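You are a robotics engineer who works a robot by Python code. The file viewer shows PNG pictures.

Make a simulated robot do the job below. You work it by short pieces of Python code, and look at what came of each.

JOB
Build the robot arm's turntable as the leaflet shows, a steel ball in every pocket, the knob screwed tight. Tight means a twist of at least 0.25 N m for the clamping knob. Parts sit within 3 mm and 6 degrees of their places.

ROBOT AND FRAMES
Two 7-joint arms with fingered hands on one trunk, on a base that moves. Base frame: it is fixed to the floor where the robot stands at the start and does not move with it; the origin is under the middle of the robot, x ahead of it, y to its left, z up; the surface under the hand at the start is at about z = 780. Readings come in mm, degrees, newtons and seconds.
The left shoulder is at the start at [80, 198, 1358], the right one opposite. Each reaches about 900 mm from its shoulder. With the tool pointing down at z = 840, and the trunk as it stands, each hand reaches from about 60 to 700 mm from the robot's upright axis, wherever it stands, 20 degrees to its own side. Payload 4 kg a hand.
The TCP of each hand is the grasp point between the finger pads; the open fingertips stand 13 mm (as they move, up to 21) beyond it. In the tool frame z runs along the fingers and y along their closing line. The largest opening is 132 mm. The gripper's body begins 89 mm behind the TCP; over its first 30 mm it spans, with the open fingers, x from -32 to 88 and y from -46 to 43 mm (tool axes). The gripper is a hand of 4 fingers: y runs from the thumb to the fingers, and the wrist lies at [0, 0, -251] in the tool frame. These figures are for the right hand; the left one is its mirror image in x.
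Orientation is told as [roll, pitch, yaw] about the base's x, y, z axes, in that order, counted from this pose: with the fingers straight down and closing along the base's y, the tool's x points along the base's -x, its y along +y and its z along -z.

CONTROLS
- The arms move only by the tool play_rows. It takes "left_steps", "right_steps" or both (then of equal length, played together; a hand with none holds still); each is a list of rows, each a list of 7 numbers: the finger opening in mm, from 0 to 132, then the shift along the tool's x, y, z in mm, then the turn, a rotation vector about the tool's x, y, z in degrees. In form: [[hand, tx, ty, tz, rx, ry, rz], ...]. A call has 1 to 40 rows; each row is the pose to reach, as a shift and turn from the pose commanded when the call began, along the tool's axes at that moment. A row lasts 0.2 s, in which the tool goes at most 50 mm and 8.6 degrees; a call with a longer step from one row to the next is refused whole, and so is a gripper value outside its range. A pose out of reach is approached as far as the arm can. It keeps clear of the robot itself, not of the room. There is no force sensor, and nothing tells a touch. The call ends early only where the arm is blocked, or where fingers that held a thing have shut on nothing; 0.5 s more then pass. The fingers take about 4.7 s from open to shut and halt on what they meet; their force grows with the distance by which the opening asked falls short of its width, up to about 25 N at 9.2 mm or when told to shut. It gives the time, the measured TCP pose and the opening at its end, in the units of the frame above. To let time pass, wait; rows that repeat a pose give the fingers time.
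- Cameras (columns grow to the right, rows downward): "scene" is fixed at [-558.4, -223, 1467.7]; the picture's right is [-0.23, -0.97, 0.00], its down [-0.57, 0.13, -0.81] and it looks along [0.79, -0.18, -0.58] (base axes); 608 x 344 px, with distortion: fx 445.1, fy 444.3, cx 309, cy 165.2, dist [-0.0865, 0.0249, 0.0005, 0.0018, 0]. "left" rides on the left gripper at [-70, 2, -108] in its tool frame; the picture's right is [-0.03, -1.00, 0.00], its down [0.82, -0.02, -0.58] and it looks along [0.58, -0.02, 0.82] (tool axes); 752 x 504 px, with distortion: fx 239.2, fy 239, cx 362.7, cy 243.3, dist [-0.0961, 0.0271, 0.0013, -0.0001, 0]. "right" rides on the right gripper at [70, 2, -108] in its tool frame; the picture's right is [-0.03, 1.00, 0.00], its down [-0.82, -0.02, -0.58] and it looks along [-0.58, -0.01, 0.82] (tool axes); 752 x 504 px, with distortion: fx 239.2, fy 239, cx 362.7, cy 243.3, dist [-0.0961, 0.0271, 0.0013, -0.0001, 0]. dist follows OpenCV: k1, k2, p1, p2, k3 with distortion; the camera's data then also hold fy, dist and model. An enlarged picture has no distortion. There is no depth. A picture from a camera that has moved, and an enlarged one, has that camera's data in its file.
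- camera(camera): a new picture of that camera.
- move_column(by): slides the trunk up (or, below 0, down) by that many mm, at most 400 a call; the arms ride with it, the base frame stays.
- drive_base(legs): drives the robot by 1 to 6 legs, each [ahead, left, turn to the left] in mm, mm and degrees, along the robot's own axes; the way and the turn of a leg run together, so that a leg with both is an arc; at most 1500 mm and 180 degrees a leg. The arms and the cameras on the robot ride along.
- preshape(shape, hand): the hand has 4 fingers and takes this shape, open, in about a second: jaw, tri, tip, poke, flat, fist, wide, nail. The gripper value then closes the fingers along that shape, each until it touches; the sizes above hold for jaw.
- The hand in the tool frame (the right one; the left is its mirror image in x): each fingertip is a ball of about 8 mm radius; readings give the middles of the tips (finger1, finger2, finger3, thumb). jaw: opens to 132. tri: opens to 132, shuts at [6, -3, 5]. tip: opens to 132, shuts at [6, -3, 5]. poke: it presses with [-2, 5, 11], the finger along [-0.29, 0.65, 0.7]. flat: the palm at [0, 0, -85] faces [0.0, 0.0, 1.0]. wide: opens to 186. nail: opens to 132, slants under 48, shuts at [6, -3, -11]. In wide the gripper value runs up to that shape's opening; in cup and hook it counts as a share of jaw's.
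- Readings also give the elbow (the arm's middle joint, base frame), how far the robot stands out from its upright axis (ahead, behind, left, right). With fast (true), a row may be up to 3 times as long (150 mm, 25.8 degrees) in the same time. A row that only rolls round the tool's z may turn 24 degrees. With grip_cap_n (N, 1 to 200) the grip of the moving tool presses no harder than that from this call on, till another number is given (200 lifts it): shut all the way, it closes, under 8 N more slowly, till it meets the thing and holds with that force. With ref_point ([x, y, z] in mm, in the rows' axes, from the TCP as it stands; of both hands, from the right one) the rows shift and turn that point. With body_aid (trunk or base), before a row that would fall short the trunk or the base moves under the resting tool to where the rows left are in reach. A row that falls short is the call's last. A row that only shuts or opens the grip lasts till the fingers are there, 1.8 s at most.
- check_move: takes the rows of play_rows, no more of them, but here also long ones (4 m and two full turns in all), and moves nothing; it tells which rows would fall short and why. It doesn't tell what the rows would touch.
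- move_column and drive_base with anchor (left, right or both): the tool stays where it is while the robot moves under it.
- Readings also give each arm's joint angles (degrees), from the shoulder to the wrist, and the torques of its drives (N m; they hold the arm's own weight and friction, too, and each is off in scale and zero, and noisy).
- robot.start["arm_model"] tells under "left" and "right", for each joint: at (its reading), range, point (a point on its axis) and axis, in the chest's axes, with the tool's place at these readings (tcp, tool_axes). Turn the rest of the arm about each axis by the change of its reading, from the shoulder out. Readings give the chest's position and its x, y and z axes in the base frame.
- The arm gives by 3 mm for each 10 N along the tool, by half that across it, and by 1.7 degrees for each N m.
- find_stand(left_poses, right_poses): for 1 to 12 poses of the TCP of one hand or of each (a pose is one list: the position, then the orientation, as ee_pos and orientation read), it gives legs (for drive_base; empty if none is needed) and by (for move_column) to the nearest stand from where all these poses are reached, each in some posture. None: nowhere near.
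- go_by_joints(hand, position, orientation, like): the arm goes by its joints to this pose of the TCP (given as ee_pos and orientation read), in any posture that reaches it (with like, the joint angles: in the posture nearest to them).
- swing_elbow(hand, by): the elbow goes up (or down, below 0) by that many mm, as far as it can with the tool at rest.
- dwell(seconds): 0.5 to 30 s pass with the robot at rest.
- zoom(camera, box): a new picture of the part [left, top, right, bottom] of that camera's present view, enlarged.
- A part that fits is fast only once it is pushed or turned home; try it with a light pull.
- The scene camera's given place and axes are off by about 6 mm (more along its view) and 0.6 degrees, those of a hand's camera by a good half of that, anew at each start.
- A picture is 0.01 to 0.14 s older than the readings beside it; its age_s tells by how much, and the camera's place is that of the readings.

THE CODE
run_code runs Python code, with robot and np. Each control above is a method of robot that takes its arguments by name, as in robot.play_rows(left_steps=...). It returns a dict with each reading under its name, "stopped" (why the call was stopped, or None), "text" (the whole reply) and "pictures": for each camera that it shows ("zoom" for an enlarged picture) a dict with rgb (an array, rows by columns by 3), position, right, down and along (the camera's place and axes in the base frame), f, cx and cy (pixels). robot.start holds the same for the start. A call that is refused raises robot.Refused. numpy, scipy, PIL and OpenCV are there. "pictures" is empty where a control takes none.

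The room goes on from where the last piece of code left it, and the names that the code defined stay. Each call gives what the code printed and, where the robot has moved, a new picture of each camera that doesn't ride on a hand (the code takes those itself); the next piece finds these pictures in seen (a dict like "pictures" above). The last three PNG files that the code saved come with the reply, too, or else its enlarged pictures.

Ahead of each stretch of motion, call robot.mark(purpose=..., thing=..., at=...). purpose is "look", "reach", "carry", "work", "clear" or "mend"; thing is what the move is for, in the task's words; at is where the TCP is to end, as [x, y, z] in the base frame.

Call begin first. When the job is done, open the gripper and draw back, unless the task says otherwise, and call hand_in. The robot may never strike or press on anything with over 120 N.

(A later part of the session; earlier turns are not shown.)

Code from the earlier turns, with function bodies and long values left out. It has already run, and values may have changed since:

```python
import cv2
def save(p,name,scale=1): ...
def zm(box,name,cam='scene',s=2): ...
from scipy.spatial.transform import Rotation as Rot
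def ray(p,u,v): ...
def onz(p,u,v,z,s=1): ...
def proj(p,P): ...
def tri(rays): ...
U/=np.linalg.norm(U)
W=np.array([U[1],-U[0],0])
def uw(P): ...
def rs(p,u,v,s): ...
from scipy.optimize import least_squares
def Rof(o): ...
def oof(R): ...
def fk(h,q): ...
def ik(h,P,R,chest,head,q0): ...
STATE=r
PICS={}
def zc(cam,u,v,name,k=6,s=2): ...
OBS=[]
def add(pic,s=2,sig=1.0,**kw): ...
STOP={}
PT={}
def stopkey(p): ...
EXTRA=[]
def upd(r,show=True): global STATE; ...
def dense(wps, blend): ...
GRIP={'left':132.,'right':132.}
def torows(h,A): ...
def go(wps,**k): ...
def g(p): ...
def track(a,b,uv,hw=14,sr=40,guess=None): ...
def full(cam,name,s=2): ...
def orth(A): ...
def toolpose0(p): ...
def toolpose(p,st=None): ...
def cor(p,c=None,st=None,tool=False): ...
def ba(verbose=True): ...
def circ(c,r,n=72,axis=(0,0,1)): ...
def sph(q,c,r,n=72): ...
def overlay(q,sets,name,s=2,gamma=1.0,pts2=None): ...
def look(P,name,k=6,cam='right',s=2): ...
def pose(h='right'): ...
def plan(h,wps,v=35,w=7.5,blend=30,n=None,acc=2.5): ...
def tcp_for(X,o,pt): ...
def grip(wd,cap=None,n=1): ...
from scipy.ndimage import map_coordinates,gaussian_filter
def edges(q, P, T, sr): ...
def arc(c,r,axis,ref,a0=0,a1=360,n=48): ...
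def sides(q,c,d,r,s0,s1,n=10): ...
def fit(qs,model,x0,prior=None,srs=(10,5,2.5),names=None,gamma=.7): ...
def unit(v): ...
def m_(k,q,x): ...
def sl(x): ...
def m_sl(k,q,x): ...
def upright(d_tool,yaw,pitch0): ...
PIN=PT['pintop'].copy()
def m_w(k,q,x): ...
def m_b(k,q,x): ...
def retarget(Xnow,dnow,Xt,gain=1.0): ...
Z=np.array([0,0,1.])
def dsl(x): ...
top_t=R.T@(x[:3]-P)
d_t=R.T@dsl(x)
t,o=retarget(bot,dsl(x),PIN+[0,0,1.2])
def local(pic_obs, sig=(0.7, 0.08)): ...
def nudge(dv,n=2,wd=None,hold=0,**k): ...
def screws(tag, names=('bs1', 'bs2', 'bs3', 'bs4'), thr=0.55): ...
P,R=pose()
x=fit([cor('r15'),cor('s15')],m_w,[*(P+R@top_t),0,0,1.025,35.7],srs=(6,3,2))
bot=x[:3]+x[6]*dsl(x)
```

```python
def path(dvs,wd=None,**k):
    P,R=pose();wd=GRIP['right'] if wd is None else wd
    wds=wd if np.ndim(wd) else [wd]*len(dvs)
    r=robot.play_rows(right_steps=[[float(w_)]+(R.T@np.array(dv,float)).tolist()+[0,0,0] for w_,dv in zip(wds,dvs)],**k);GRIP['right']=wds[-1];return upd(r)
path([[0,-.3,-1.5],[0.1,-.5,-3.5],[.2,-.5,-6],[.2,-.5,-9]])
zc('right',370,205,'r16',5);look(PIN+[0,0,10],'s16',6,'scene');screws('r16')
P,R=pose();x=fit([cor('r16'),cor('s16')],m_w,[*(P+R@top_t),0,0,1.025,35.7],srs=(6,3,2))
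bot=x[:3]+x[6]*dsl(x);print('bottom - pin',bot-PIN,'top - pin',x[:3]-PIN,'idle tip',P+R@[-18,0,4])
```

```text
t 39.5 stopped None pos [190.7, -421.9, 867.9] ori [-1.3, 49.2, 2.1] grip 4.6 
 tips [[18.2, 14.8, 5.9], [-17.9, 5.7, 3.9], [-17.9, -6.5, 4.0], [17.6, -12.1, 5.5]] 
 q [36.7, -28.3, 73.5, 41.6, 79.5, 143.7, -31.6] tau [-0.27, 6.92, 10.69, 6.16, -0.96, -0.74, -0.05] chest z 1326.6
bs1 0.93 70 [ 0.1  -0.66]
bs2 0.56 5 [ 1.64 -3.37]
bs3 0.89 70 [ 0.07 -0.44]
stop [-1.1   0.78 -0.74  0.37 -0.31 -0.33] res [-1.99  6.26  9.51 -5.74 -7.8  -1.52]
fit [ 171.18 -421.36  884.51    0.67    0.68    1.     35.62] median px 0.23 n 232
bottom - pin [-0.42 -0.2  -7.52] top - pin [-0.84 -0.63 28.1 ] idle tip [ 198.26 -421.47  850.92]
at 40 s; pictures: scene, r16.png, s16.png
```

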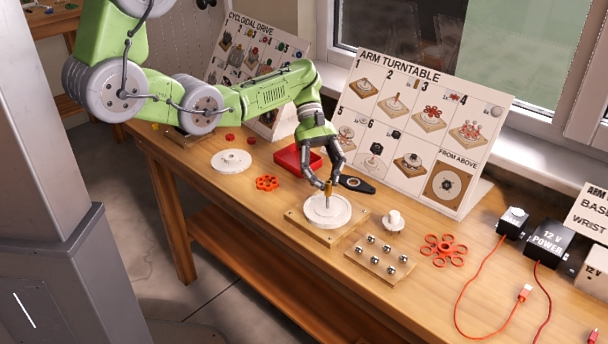

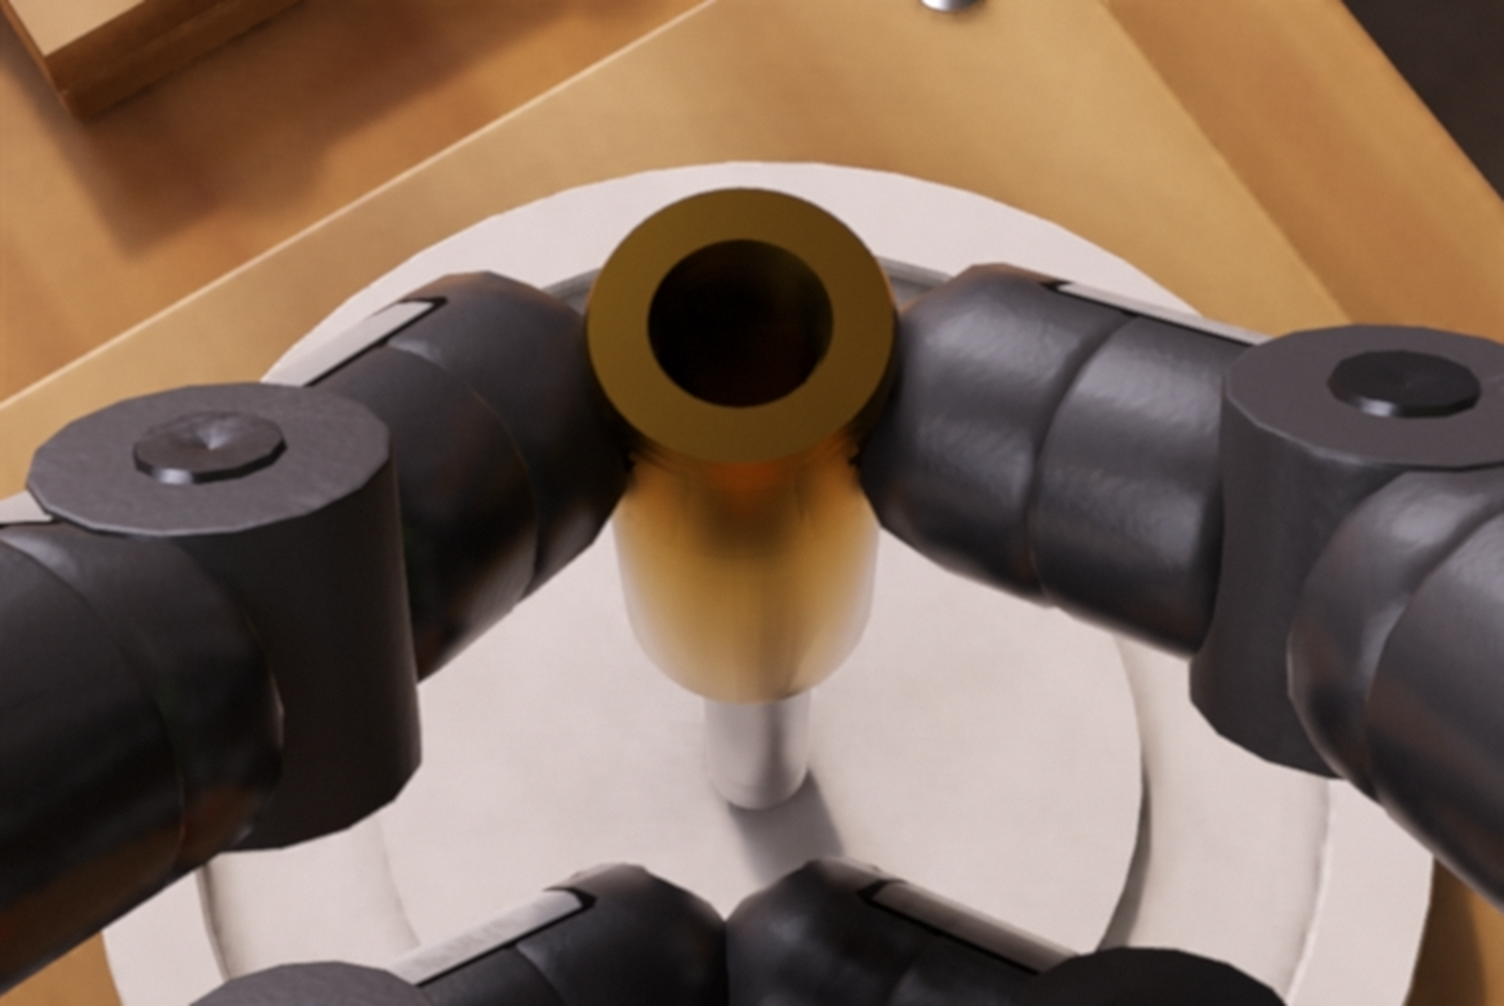

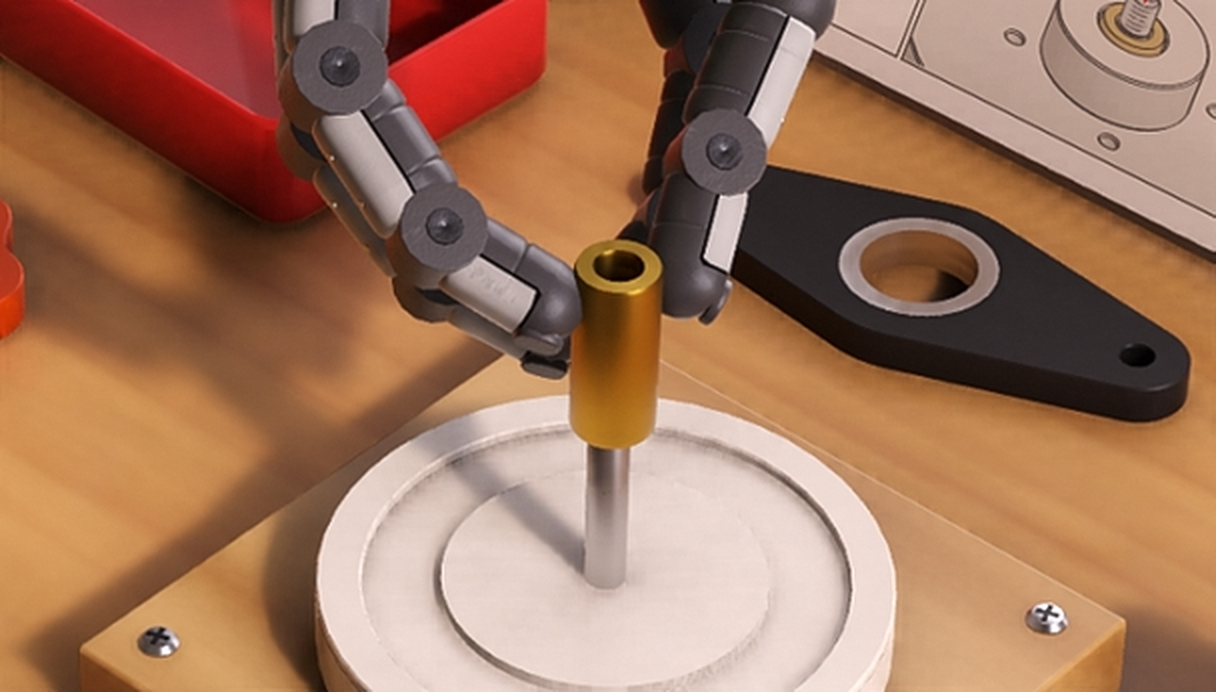

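```python
OBS[:]=[o for o in OBS if not o[0].startswith('r16')];STOP.pop(stopkey(PICS['r16']));screws.__defaults__=(('bs1','bs2','bs3','bs4'),.74)
path([[.2,.3,-3],[.3,.5,-9],[.3,.5,-16],[.3,.5,-22],[.3,.5,-26],[.3,.5,-28]])
robot.mark(purpose='clear',thing='brass sleeve',at=STATE['right_ee_pos'])
grip(32)
zc('right',370,225,'r17',4);look(PIN+[0,0,-10],'s17',6,'scene');zc('scene',445,248,'s17c',6);
```

```text
t 41.2 stopped None pos [191.6, -421.3, 840.3] ori [-1.3, 49.2, 2.1] grip 3.4 
 tips [[18.2, 14.8, 5.9], [-17.9, 5.7, 3.9], [-17.9, -6.5, 4.0], [17.6, -12.1, 5.5]] 
 q [36.5, -24.8, 66.5, 42.2, 83.2, 139.8, -26.4] tau [0.04, 7.4, 9.82, 5.87, -0.85, -0.59, 0.0] chest z 1326.7
t 42.7 stopped None pos [191.6, -421.2, 840.3] ori [-1.3, 49.2, 2.1] grip 32.8 
 tips [[18.3, 23.7, 4.9], [-18.1, 24.0, 5.0], [-18.3, -23.4, 5.4], [18.5, -24.0, 4.8]] 
 q [36.5, -24.8, 66.5, 42.2, 83.2, 139.8, -26.4] tau [-0.18, 7.49, 9.97, 5.34, -0.92, -0.5, 0.0] chest z 1326.6
at 43 s; pictures: scene, r17.png, s17.png, s17c.png
```

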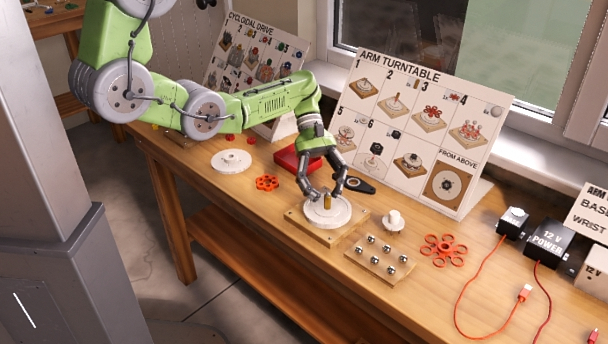

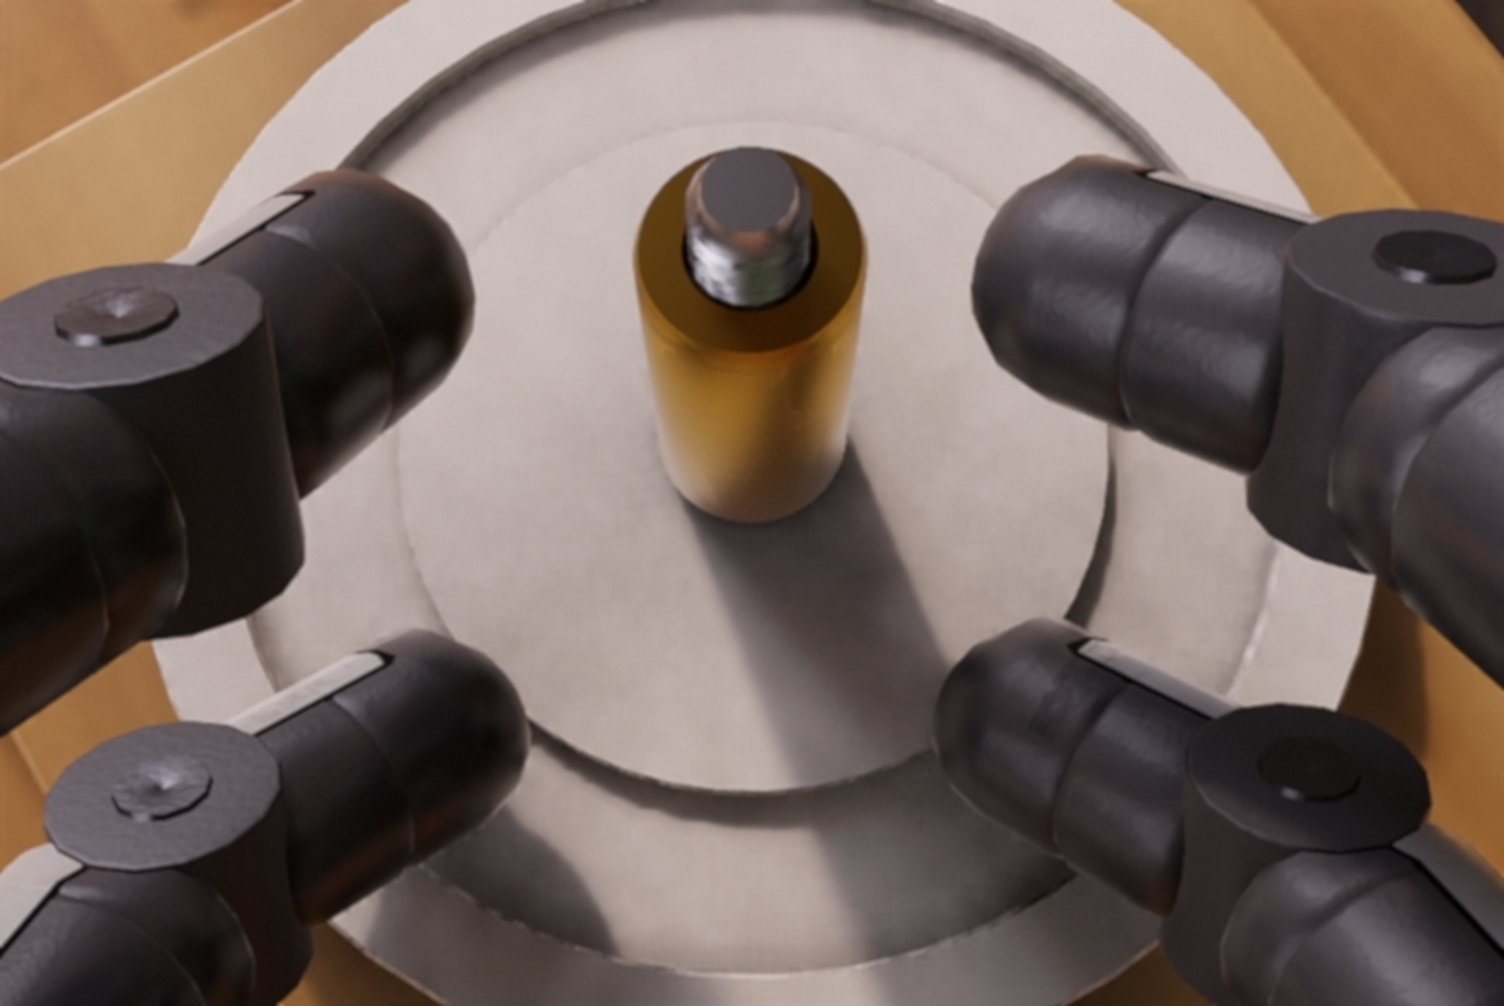

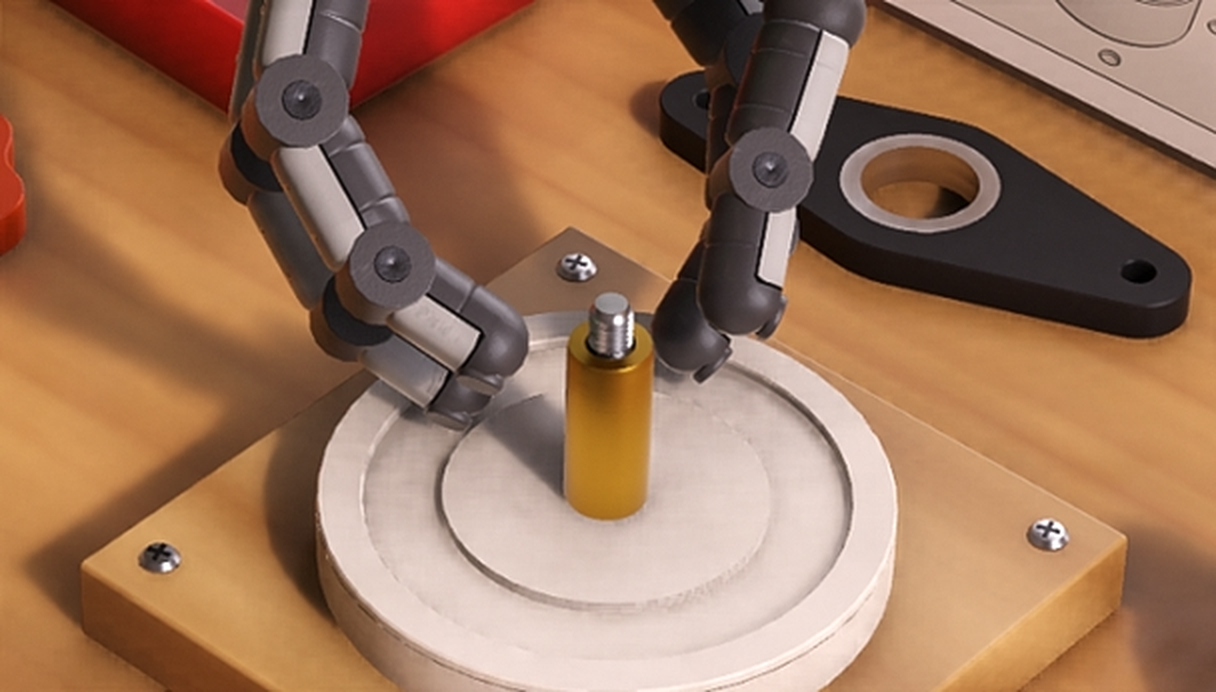

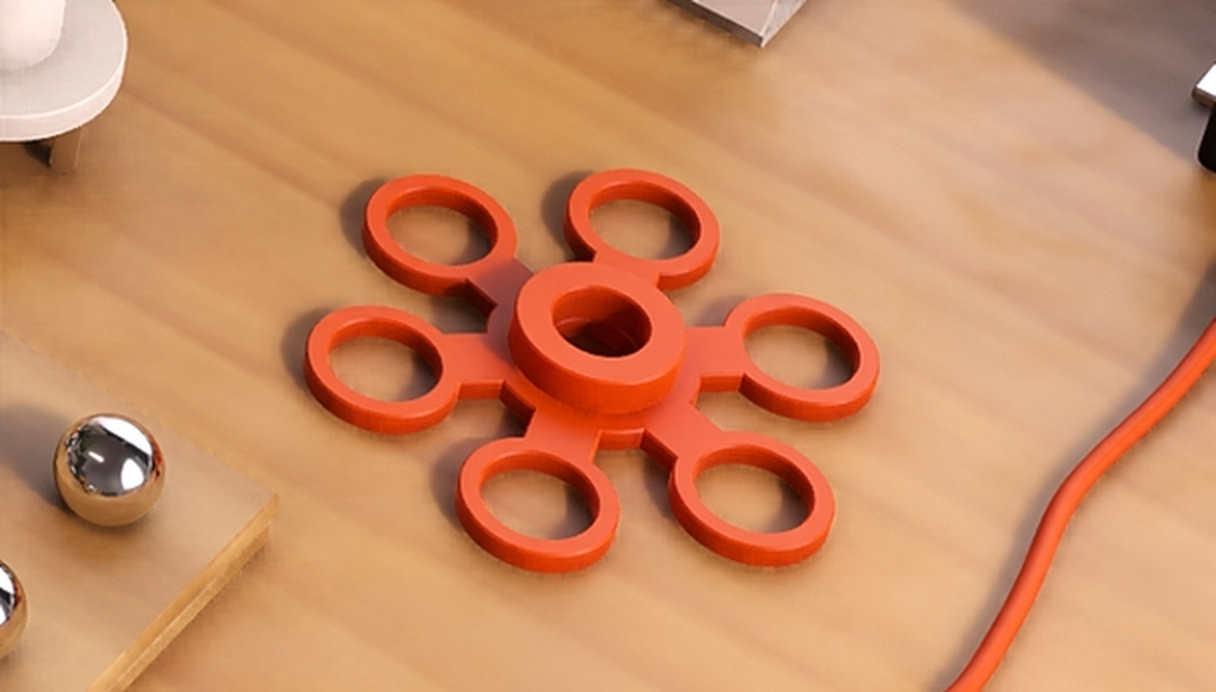

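```python
s=cor('s17c');ZT=780.2
cs=np.array([onz(s,*uv,ZT+4,2) for uv in[(438,227),(642,221),(803,347),(751,492),(537,497),(382,361)]]);c0=cs.mean(0);print(c0,np.linalg.norm(cs-c0,axis=1),np.degrees(np.arctan2(*(cs-c0)[:,[1,0]].T)))
print([onz(s,601,321,ZT+h,2) for h in(11,12,13,14)])
def dirv(a): return np.array([np.cos(np.radians(a)),np.sin(np.radians(a)),0])
def m_cage0(k,q,x):
    c=np.array([x[0],x[1],ZT+4]);v=q['position']-c;out=[arc(c+[0,0,x[3]],x[4],Z,v),arc(c+[0,0,x[3]],x[5],Z,v)]
    for i in range(6):
        e=dirv(x[2]+60*i);out+=[arc(c+x[6]*e,x[7],Z,v,-80,80,12),arc(c+x[6]*e,x[8],Z,v,110,250,12),arc(c+x[6]*e-[0,0,x[9]],x[8],Z,v,-50,50,8)]
    return out
xc=fit([s],m_cage0,[c0[0],c0[1],np.degrees(np.arctan2(*(cs-c0)[0,[1,0]])),8,8.5,15,38,10,13,4],srs=(4,2.5,2),names=['a.png'])
zc('scene',381,258,'s17b',6);zc('scene',245,70,'s17d',3.5);
```

```text
[  18.34 -635.2   784.2 ] [38.21 38.21 38.75 38.27 38.26 38.08] [  19.6   -40.46  -99.9  -161.43  139.44   79.5 ]
[array([  19.68, -636.44,  791.2 ]), array([  18.83, -635.82,  792.2 ]), array([  17.98, -635.2 ,  793.2 ]), array([  17.12, -634.58,  794.2 ])]
fit [  18.49 -635.5    19.45    8.37    8.61   14.75   38.05   10.11   13.66    4.44] median px 0.17 n 280
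at 43 s; pictures: a.png, s17b.png, s17d.png
```

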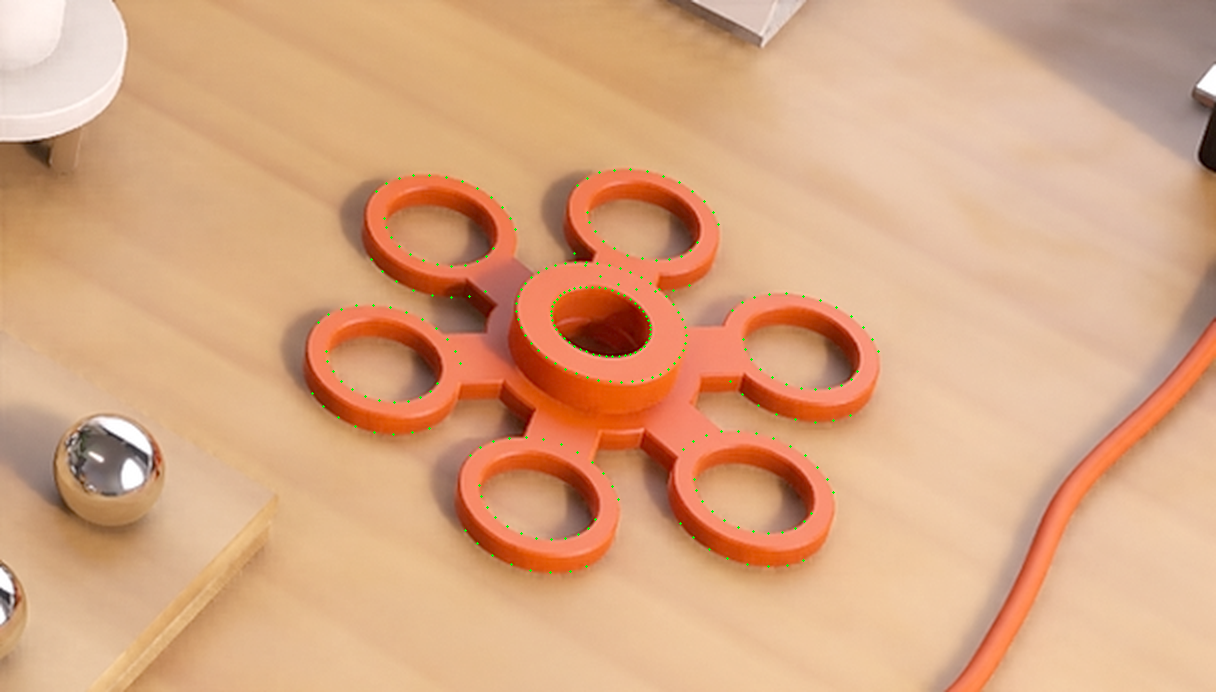

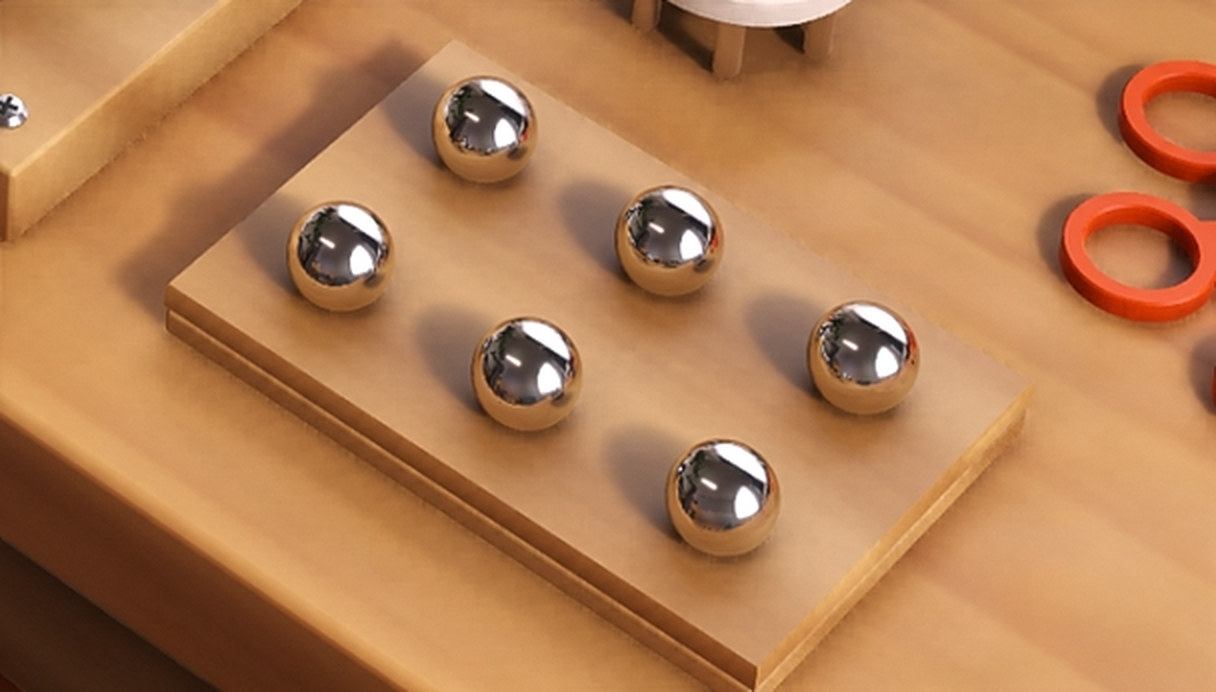

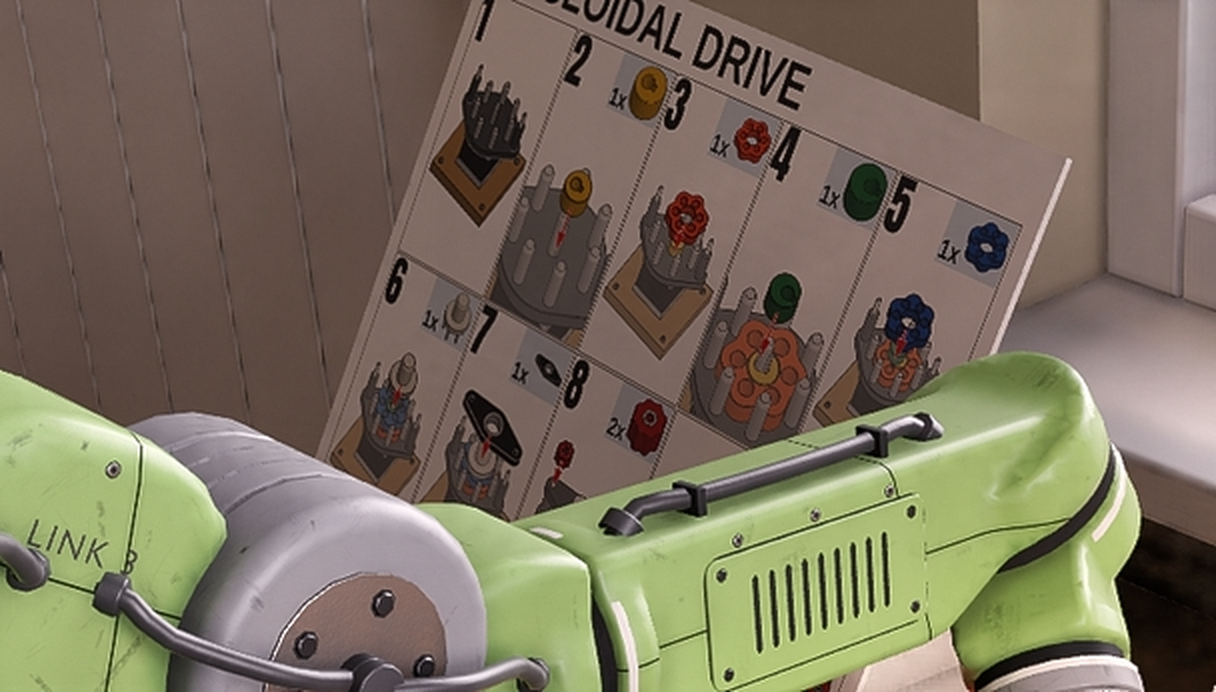

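```python
def gochk(wps,**k):
    rows,A=plan('right',wps,**k);ck=robot.check_move(right_steps=rows)['text']
    if not ck.startswith('every'): print(ck);raise RuntimeError('reach')
    r=robot.play_rows(right_steps=rows);GRIP['right']=rows[-1][0];upd(r)
    P,R=pose();print(len(rows),'rows; err',P-np.array(wps[-1][:3]),oof(R)-np.array(wps[-1][3:6]))
    if r['stopped']: raise RuntimeError(r['stopped'])
    return r
robot.mark(purpose='reach',thing='ball cage',at=[18.5,-635.5,797.5])
gochk([[196,-424,895,0,40,0,34],[25,-628,880,0,0,-40.5,44],[18.5,-635.5,830,0,0,-40.5,44]],v=32,w=6,blend=[22,45])
look([18.5,-635.5,785],'r18',2.8);full('right','r18f');
```

```text
t 46.6 stopped None pos [17.6, -634.4, 829.1] ori [-0.2, 0.2, -40.3] grip 42.8 
 tips [[17.7, 29.7, 6.7], [-17.8, 29.6, 5.7], [-17.9, -29.3, 6.3], [18.0, -30.7, 5.2]] 
 q [87.7, 29.8, 24.5, 36.6, 144.0, 110.4, -11.3] tau [-0.45, 16.77, 11.32, 6.42, -0.3, -0.2, -0.03] chest z 1325.2
15 rows; err [-0.72  0.38 -1.09] [-0.21  0.17  0.19]
at 47 s; pictures: scene, r18.png, r18f.png
```

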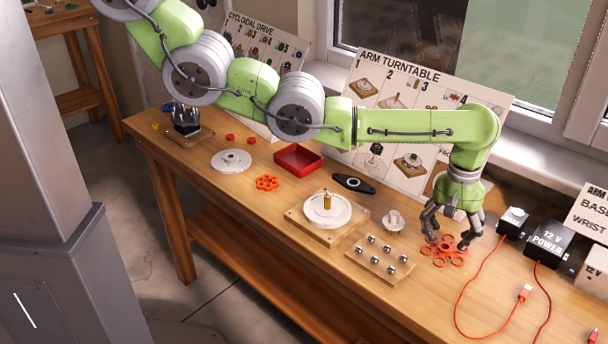

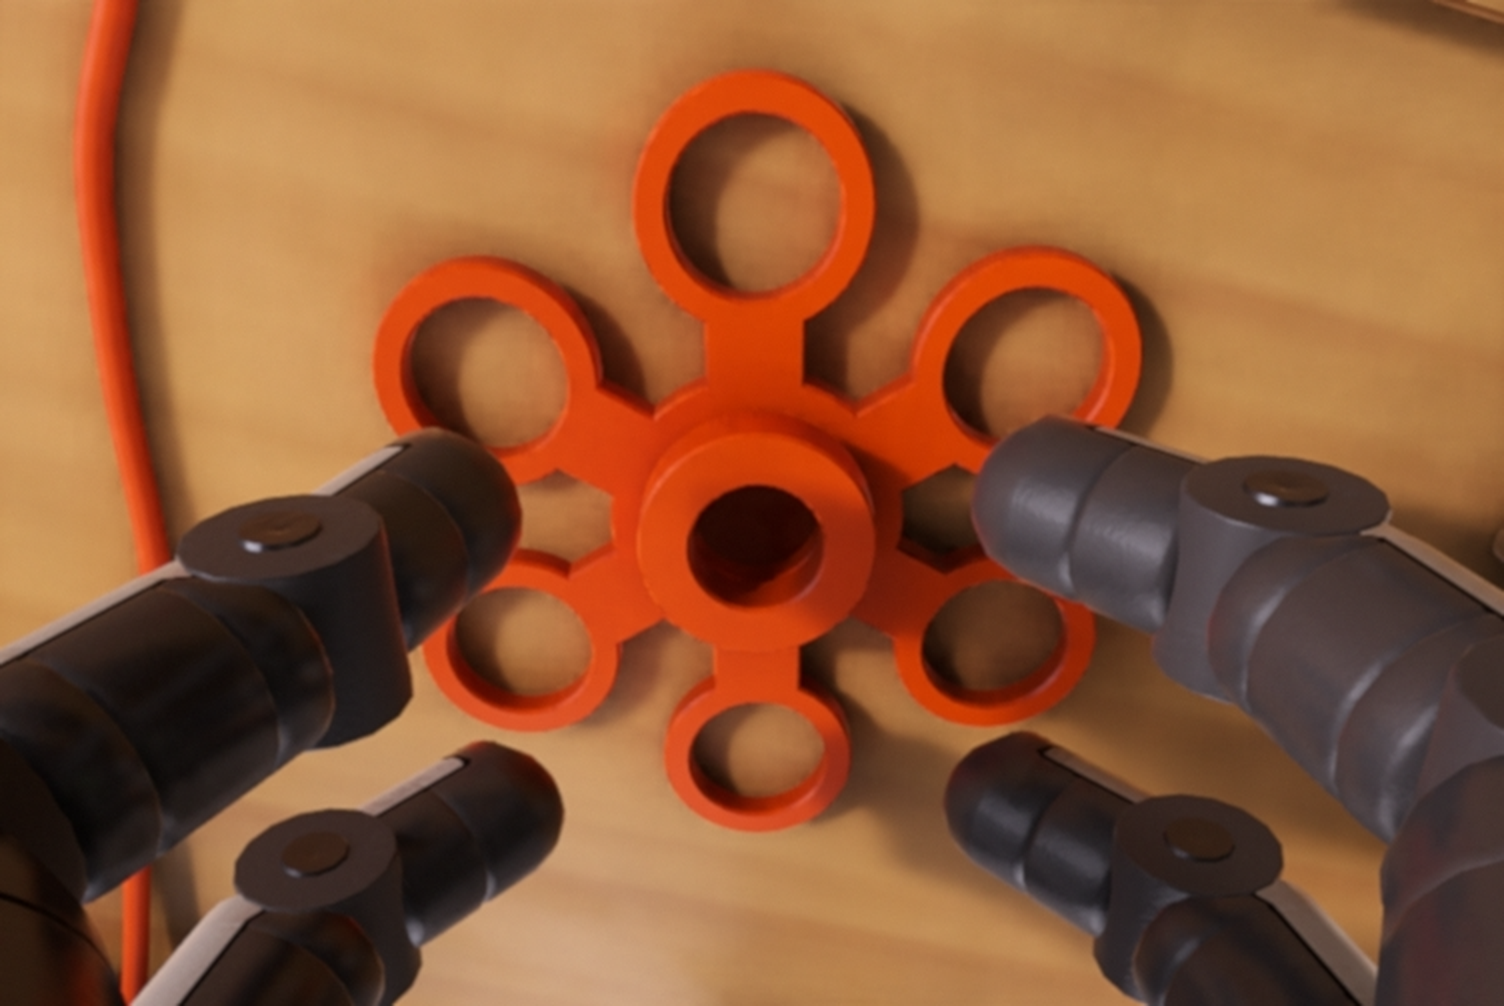

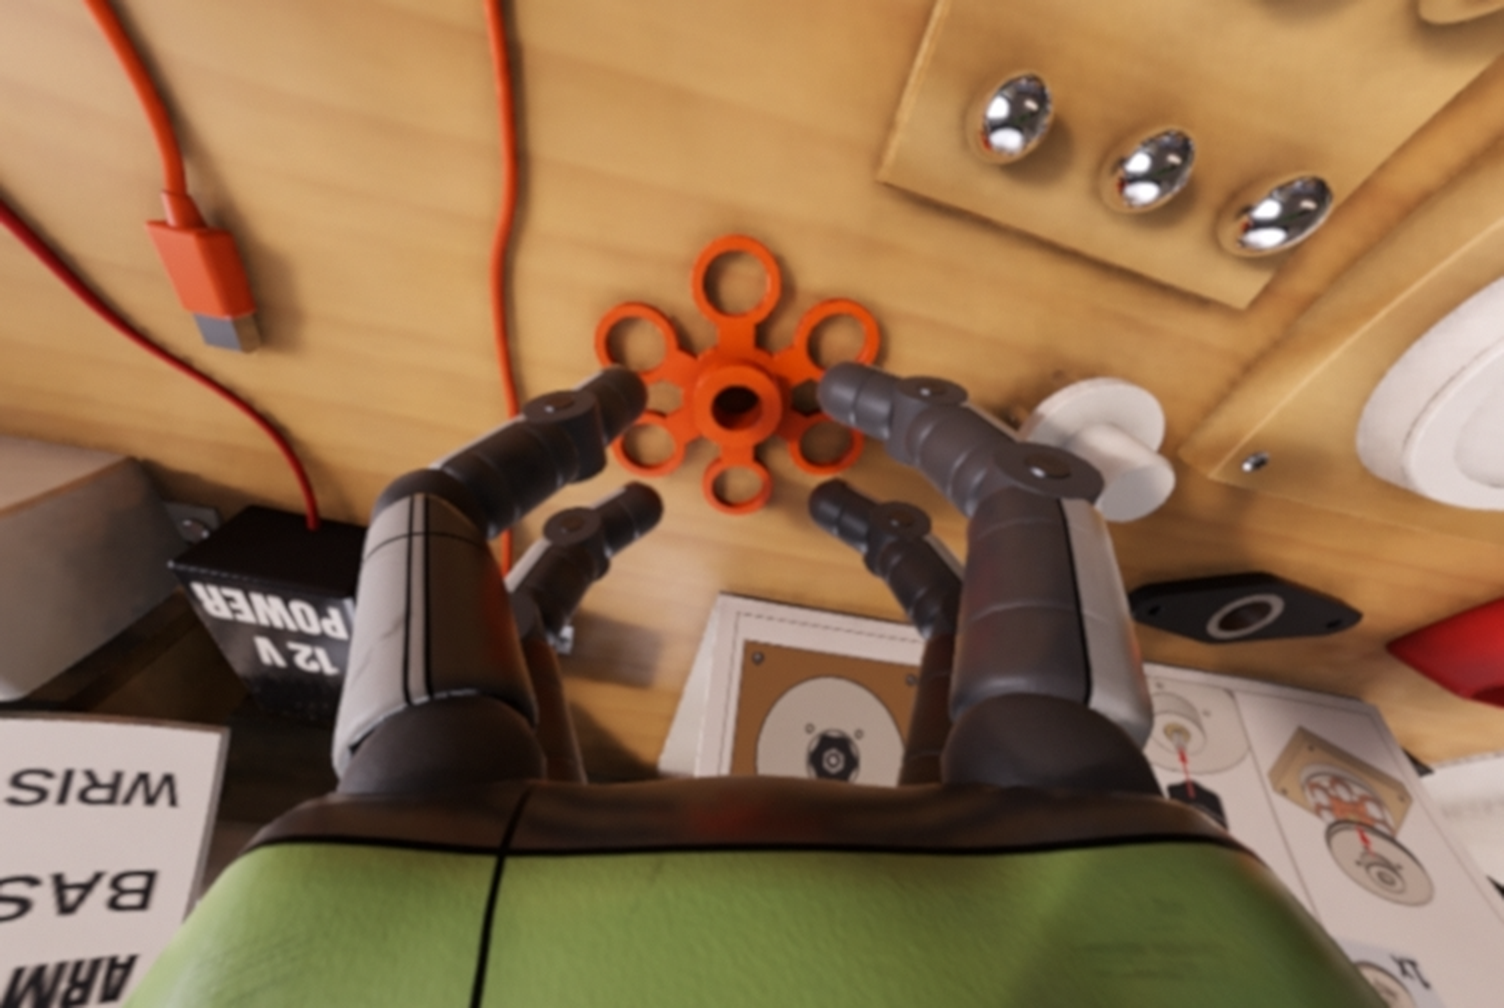

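```python
import io,contextlib
def quiet(f,*a,**k):
    with contextlib.redirect_stdout(io.StringIO()): return f(*a,**k)
def obs_circle(pic,name,c,r,a0=0,a1=360,srs=(8,4,2)):
    q=cor(pic);x=quiet(fit,[q],lambda k,q,x:[arc([x[0],x[1],c[2]],x[2],Z,q['position']-c,a0,a1)],[c[0],c[1],r],prior=[3,3,.1],srs=srs)
    X=np.array([x[0],x[1],c[2]]);add(pic,s=1,sig=.7,**{name:tuple(proj(q,X)[0])});return X,x[2]
def sarc(q,c,r,a0=0,a1=360,n=60):
    d=np.array(c)-q['position'];D=np.linalg.norm(d);return arc(np.array(c)-d*r*r/D/D,r*np.sqrt(1-r*r/D/D),d,Z,a0,a1,n)
def obs_ball(pic,name,c,r=9.5,srs=(4,2.5,1.5)):
    q=cor(pic);x=quiet(fit,[q],lambda k,q,x:[sarc(q,[x[0],x[1],c[2]],x[2])],[c[0],c[1],r],prior=[3,3,.1],srs=srs)
    X=np.array([x[0],x[1],c[2]]);add(pic,s=1,sig=1,**{name:tuple(proj(q,X)[0])});return X,x[2]
c0=np.array([xc[0],xc[1],ZT+4])
off=onz(cor('r18'),756,546,ZT+12.4,2)-(c0+[0,0,8.4]);print(off)
for pic,o_ in(('s17c',0*off),('r18',off)):
    print(pic,obs_circle(pic,'hub0',c0+o_+[0,0,8.4],8.6,srs=(3,2)))
    for a in(139.45,-40.55,79.45,199.45): print(obs_circle(pic,'ring%d'%(a%360),c0+o_+38.05*dirv(a),10.15,-100,100,srs=(3,2)))
s=cor('s17b');BUV=[(486,129),(342,256),(669,240),(527,373),(864,357),(723,497)]
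for i,uv in enumerate(BUV): print(obs_ball('s17b','b%d'%(i+1),onz(s,*uv,799,2)))
zc('right',565,90,'r18b',3.2);screws('r18',('bs2',))
ba(['hub0','ring139','ring319','ring79','ring199','pintop','bs2'])
```

```text
[0.42 0.57 0.  ]
s17c (array([  18.4 , -635.52,  792.6 ]), np.float64(8.604015711142551))
(array([ -10.47, -610.75,  784.2 ]), np.float64(10.154799282740417))
(array([  47.5 , -660.28,  784.2 ]), np.float64(10.116521110866826))
(array([  25.43, -598.21,  784.2 ]), np.float64(10.101325350953836))
(array([ -17.35, -648.1 ,  784.2 ]), np.float64(10.165705946354304))
r18 (array([  19.08, -635.28,  792.6 ]), np.float64(8.506908882298221))
(array([  -9.55, -610.48,  784.2 ]), np.float64(10.262088761509972))
(array([  48.22, -659.93,  784.2 ]), np.float64(10.157371956164457))
(array([  26.4 , -597.65,  784.2 ]), np.float64(10.183088421724934))
(array([ -16.53, -647.93,  784.2 ]), np.float64(10.27458075488924))
(array([  65.51, -487.85,  799.  ]), np.float64(9.329419283103928))
(array([  41.62, -453.17,  799.  ]), np.float64(9.287600243625565))
(array([  32.74, -510.23,  799.  ]), np.float64(9.465458899026949))
(array([   9.01, -475.6 ,  799.  ]), np.float64(9.449467753953046))
(array([  -0.26, -532.77,  799.  ]), np.float64(9.438631764484434))
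(array([ -24.  , -498.21,  799.  ]), np.float64(9.46007439396872))
bs2 0.94 70 [2.58 1.2 ]
stop [-0.66 -0.34 -1.14 -0.04  0.04  0.01] res [-0.04 -0.06]
rms 0.29 bad [] stop rms [0.31 0.29 0.22 0.02 0.02 0.01]
scene [-5.78  0.52  2.17  0.11 -0.45 -0.17] +- [1.36 2.48 1.24 0.13 0.07 0.07]
left [-1.42  1.49 -1.26  0.04 -0.31 -0.16] +- [1.05 0.97 0.8  0.12 0.14 0.1 ]
right [-2.04  1.09  0.58  0.13 -0.02 -0.18] +- [0.24 0.28 0.32 0.11 0.09 0.06]
bs2 [ 156.91 -502.58  800.1 ] +- [0.41 0.34 0.49]
pintop [ 172.16 -420.71  857.  ] +- [0.35 0.29 0.55]
hub0 [  18.1  -634.88  794.18] +- [0.68 0.62 1.24]
ring139 [ -10.06 -610.57  785.01] +- [0.5  0.47 0.96]
ring319 [  46.43 -658.93  786.65] +- [1.19 1.02 1.83]
ring79 [  25.44 -597.8   785.41] +- [0.57 0.43 0.98]
ring199 [ -16.99 -647.77  785.11] +- [0.52 0.6  1.02]
at 47 s; pictures: r18b.png
```

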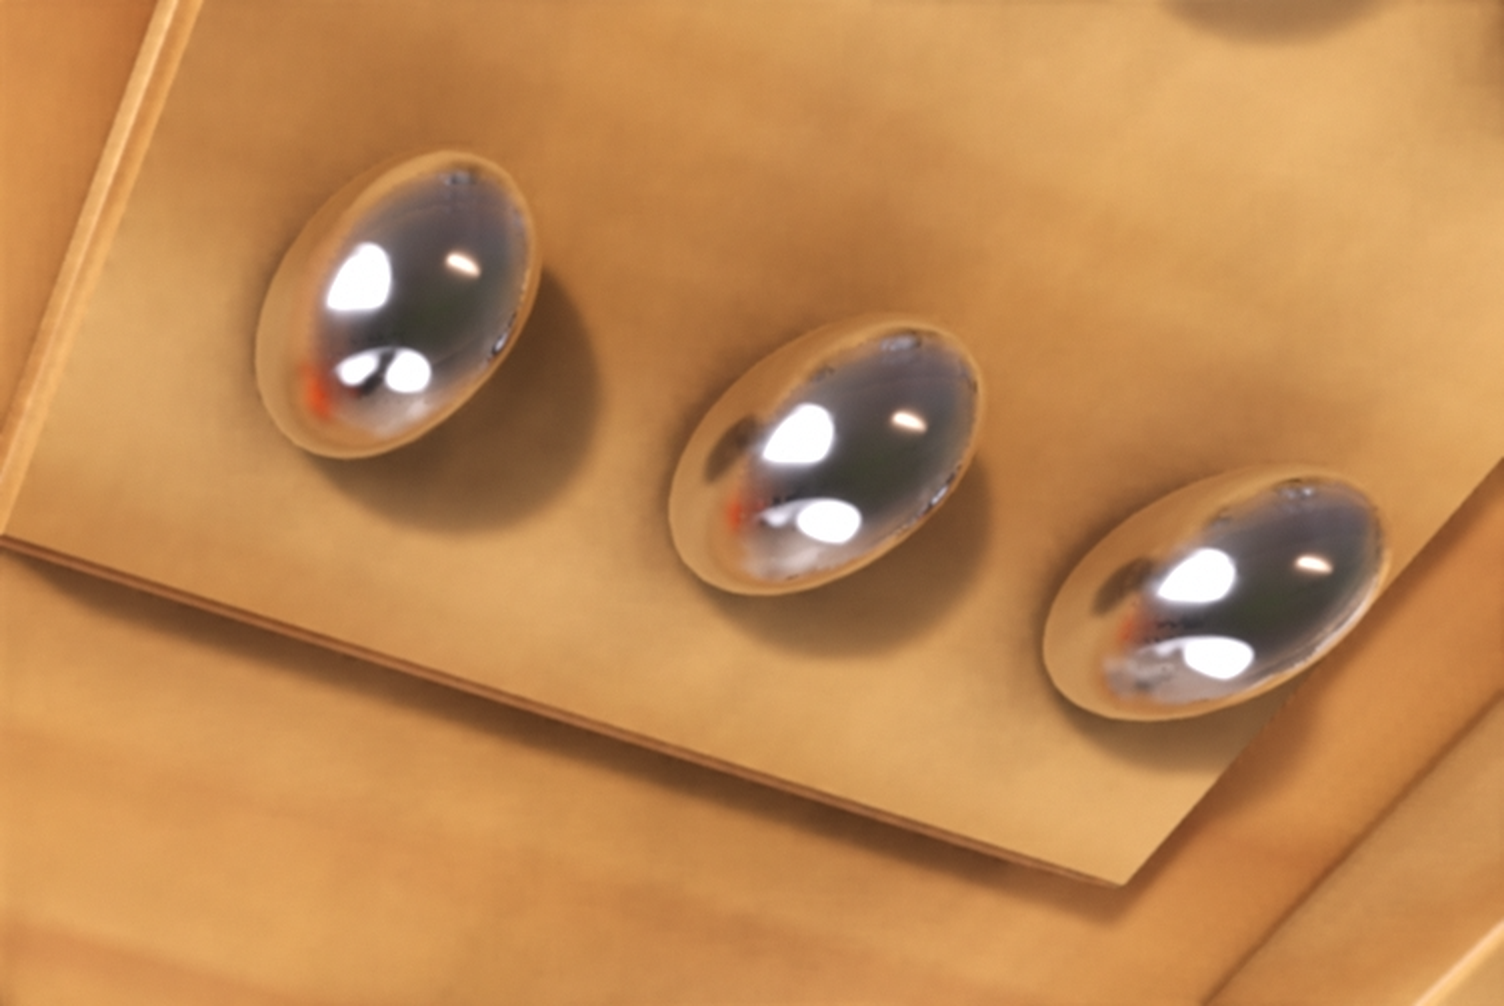

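```python
q=cor('r18b')
for n,uv in dict(b5=(396,307),b3=(823,457),b1=(1213,596)).items(): print(obs_ball('r18b',n,onz(q,*uv,799,2),srs=(3,2,1.5)))
q=cor('r14a');print(obs_ball('r14a','b1',onz(q,484,85,799,2),srs=(2,1.5)))
add('r14',rkA=(83,138));add('r13',rkA=(91,41));add('r18b',rkA=(1125,885),rkB=(1,534));add('s17b',rkA=(452,38),rkB=(1034,381),rkC=(167,287),rkD=(757,663));add('r14a',rkC=(749,46))
EXTRA.append(lambda C,St,P:np.array([P['ring139'][2]-P[n][2] for n in('ring319','ring79','ring199')]+[P['b1'][2]-P[n][2] for n in('b3','b5')]+[P['rkA'][2]-P['rkB'][2]])/0.1)
ba(['hub0','ring139','pintop','b1','b3','b5','rkA','rkB','rkC','orange','lk1'])
c=PT['hub0'];t=np.array([c[0],c[1],PT['ring139'][2]+13.2]);print(t)
gochk([[*t,0,0,-40.55,40]],v=10,acc=1.5)
look(c,'r19',2.8);look(c,'s19',6,'scene')
q=cor('r19');print(onz(q,*proj(q,c)[0],c[2]));print(obs_circle('r19','hub0',c,8.55))
```

```text
(array([   0.77, -533.21,  799.  ]), np.float64(9.426462846778106))
(array([  33.69, -510.68,  799.  ]), np.float64(9.43828214318988))
(array([  66.66, -488.1 ,  799.  ]), np.float64(9.46027534538623))
(array([  67.14, -487.68,  799.  ]), np.float64(9.329995136463358))
rms 0.29 bad [] stop rms [0.3  0.3  0.22 0.03 0.02 0.01]
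scene [-5.83  0.15  1.95  0.08 -0.45 -0.14] +- [1.32 2.15 1.21 0.11 0.07 0.07]
left [-1.39  1.5  -1.27  0.04 -0.32 -0.16] +- [1.05 0.97 0.8  0.12 0.14 0.1 ]
right [-2.03  1.08  0.58  0.13 -0.03 -0.19] +- [0.23 0.27 0.32 0.1  0.08 0.06]
orange [ 326.93 -306.56  790.31] +- [0.5  0.42 0.57]
lk1 [ 314.41 -481.12  789.6 ] +- [0.41 0.38 0.59]
pintop [ 172.12 -420.68  856.94] +- [0.32 0.28 0.51]
hub0 [  18.31 -635.11  793.59] +- [0.62 0.57 1.03]
ring139 [ -10.05 -610.64  784.78] +- [0.46 0.44 0.72]
b1 [  66.75 -487.94  798.66] +- [0.41 0.36 0.52]
b3 [  33.79 -510.55  798.66] +- [0.41 0.36 0.53]
b5 [   0.81 -533.14  798.65] +- [0.41 0.36 0.53]
rkA [  96.32 -492.57  792.16] +- [0.38 0.34 0.49]
rkB [  -5.41 -562.47  792.17] +- [0.43 0.39 0.5 ]
rkC [  48.99 -423.88  791.49] +- [0.55 0.44 0.64]
[  18.31 -635.11  797.98]
t 47.9 stopped None pos [17.7, -634.5, 799.2] ori [0.0, -0.2, -40.8] grip 39.6 
 tips [[17.6, 27.7, 5.6], [-18.2, 27.6, 5.2], [-17.7, -28.1, 5.2], [18.2, -27.2, 4.9]] 
 q [87.8, 32.6, 18.9, 34.5, 147.6, 103.9, -7.8] tau [0.12, 17.02, 11.0, 6.26, -0.2, -0.22, -0.05] chest z 1325.2
5 rows; err [-0.21  0.27  1.69] [ 0.05 -0.16 -0.26]
[  18.31 -635.11  793.59]
(array([  18.25, -635.45,  793.59]), np.float64(8.524387139100574))
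at 48 s; pictures: scene, r19.png, s19.png
```

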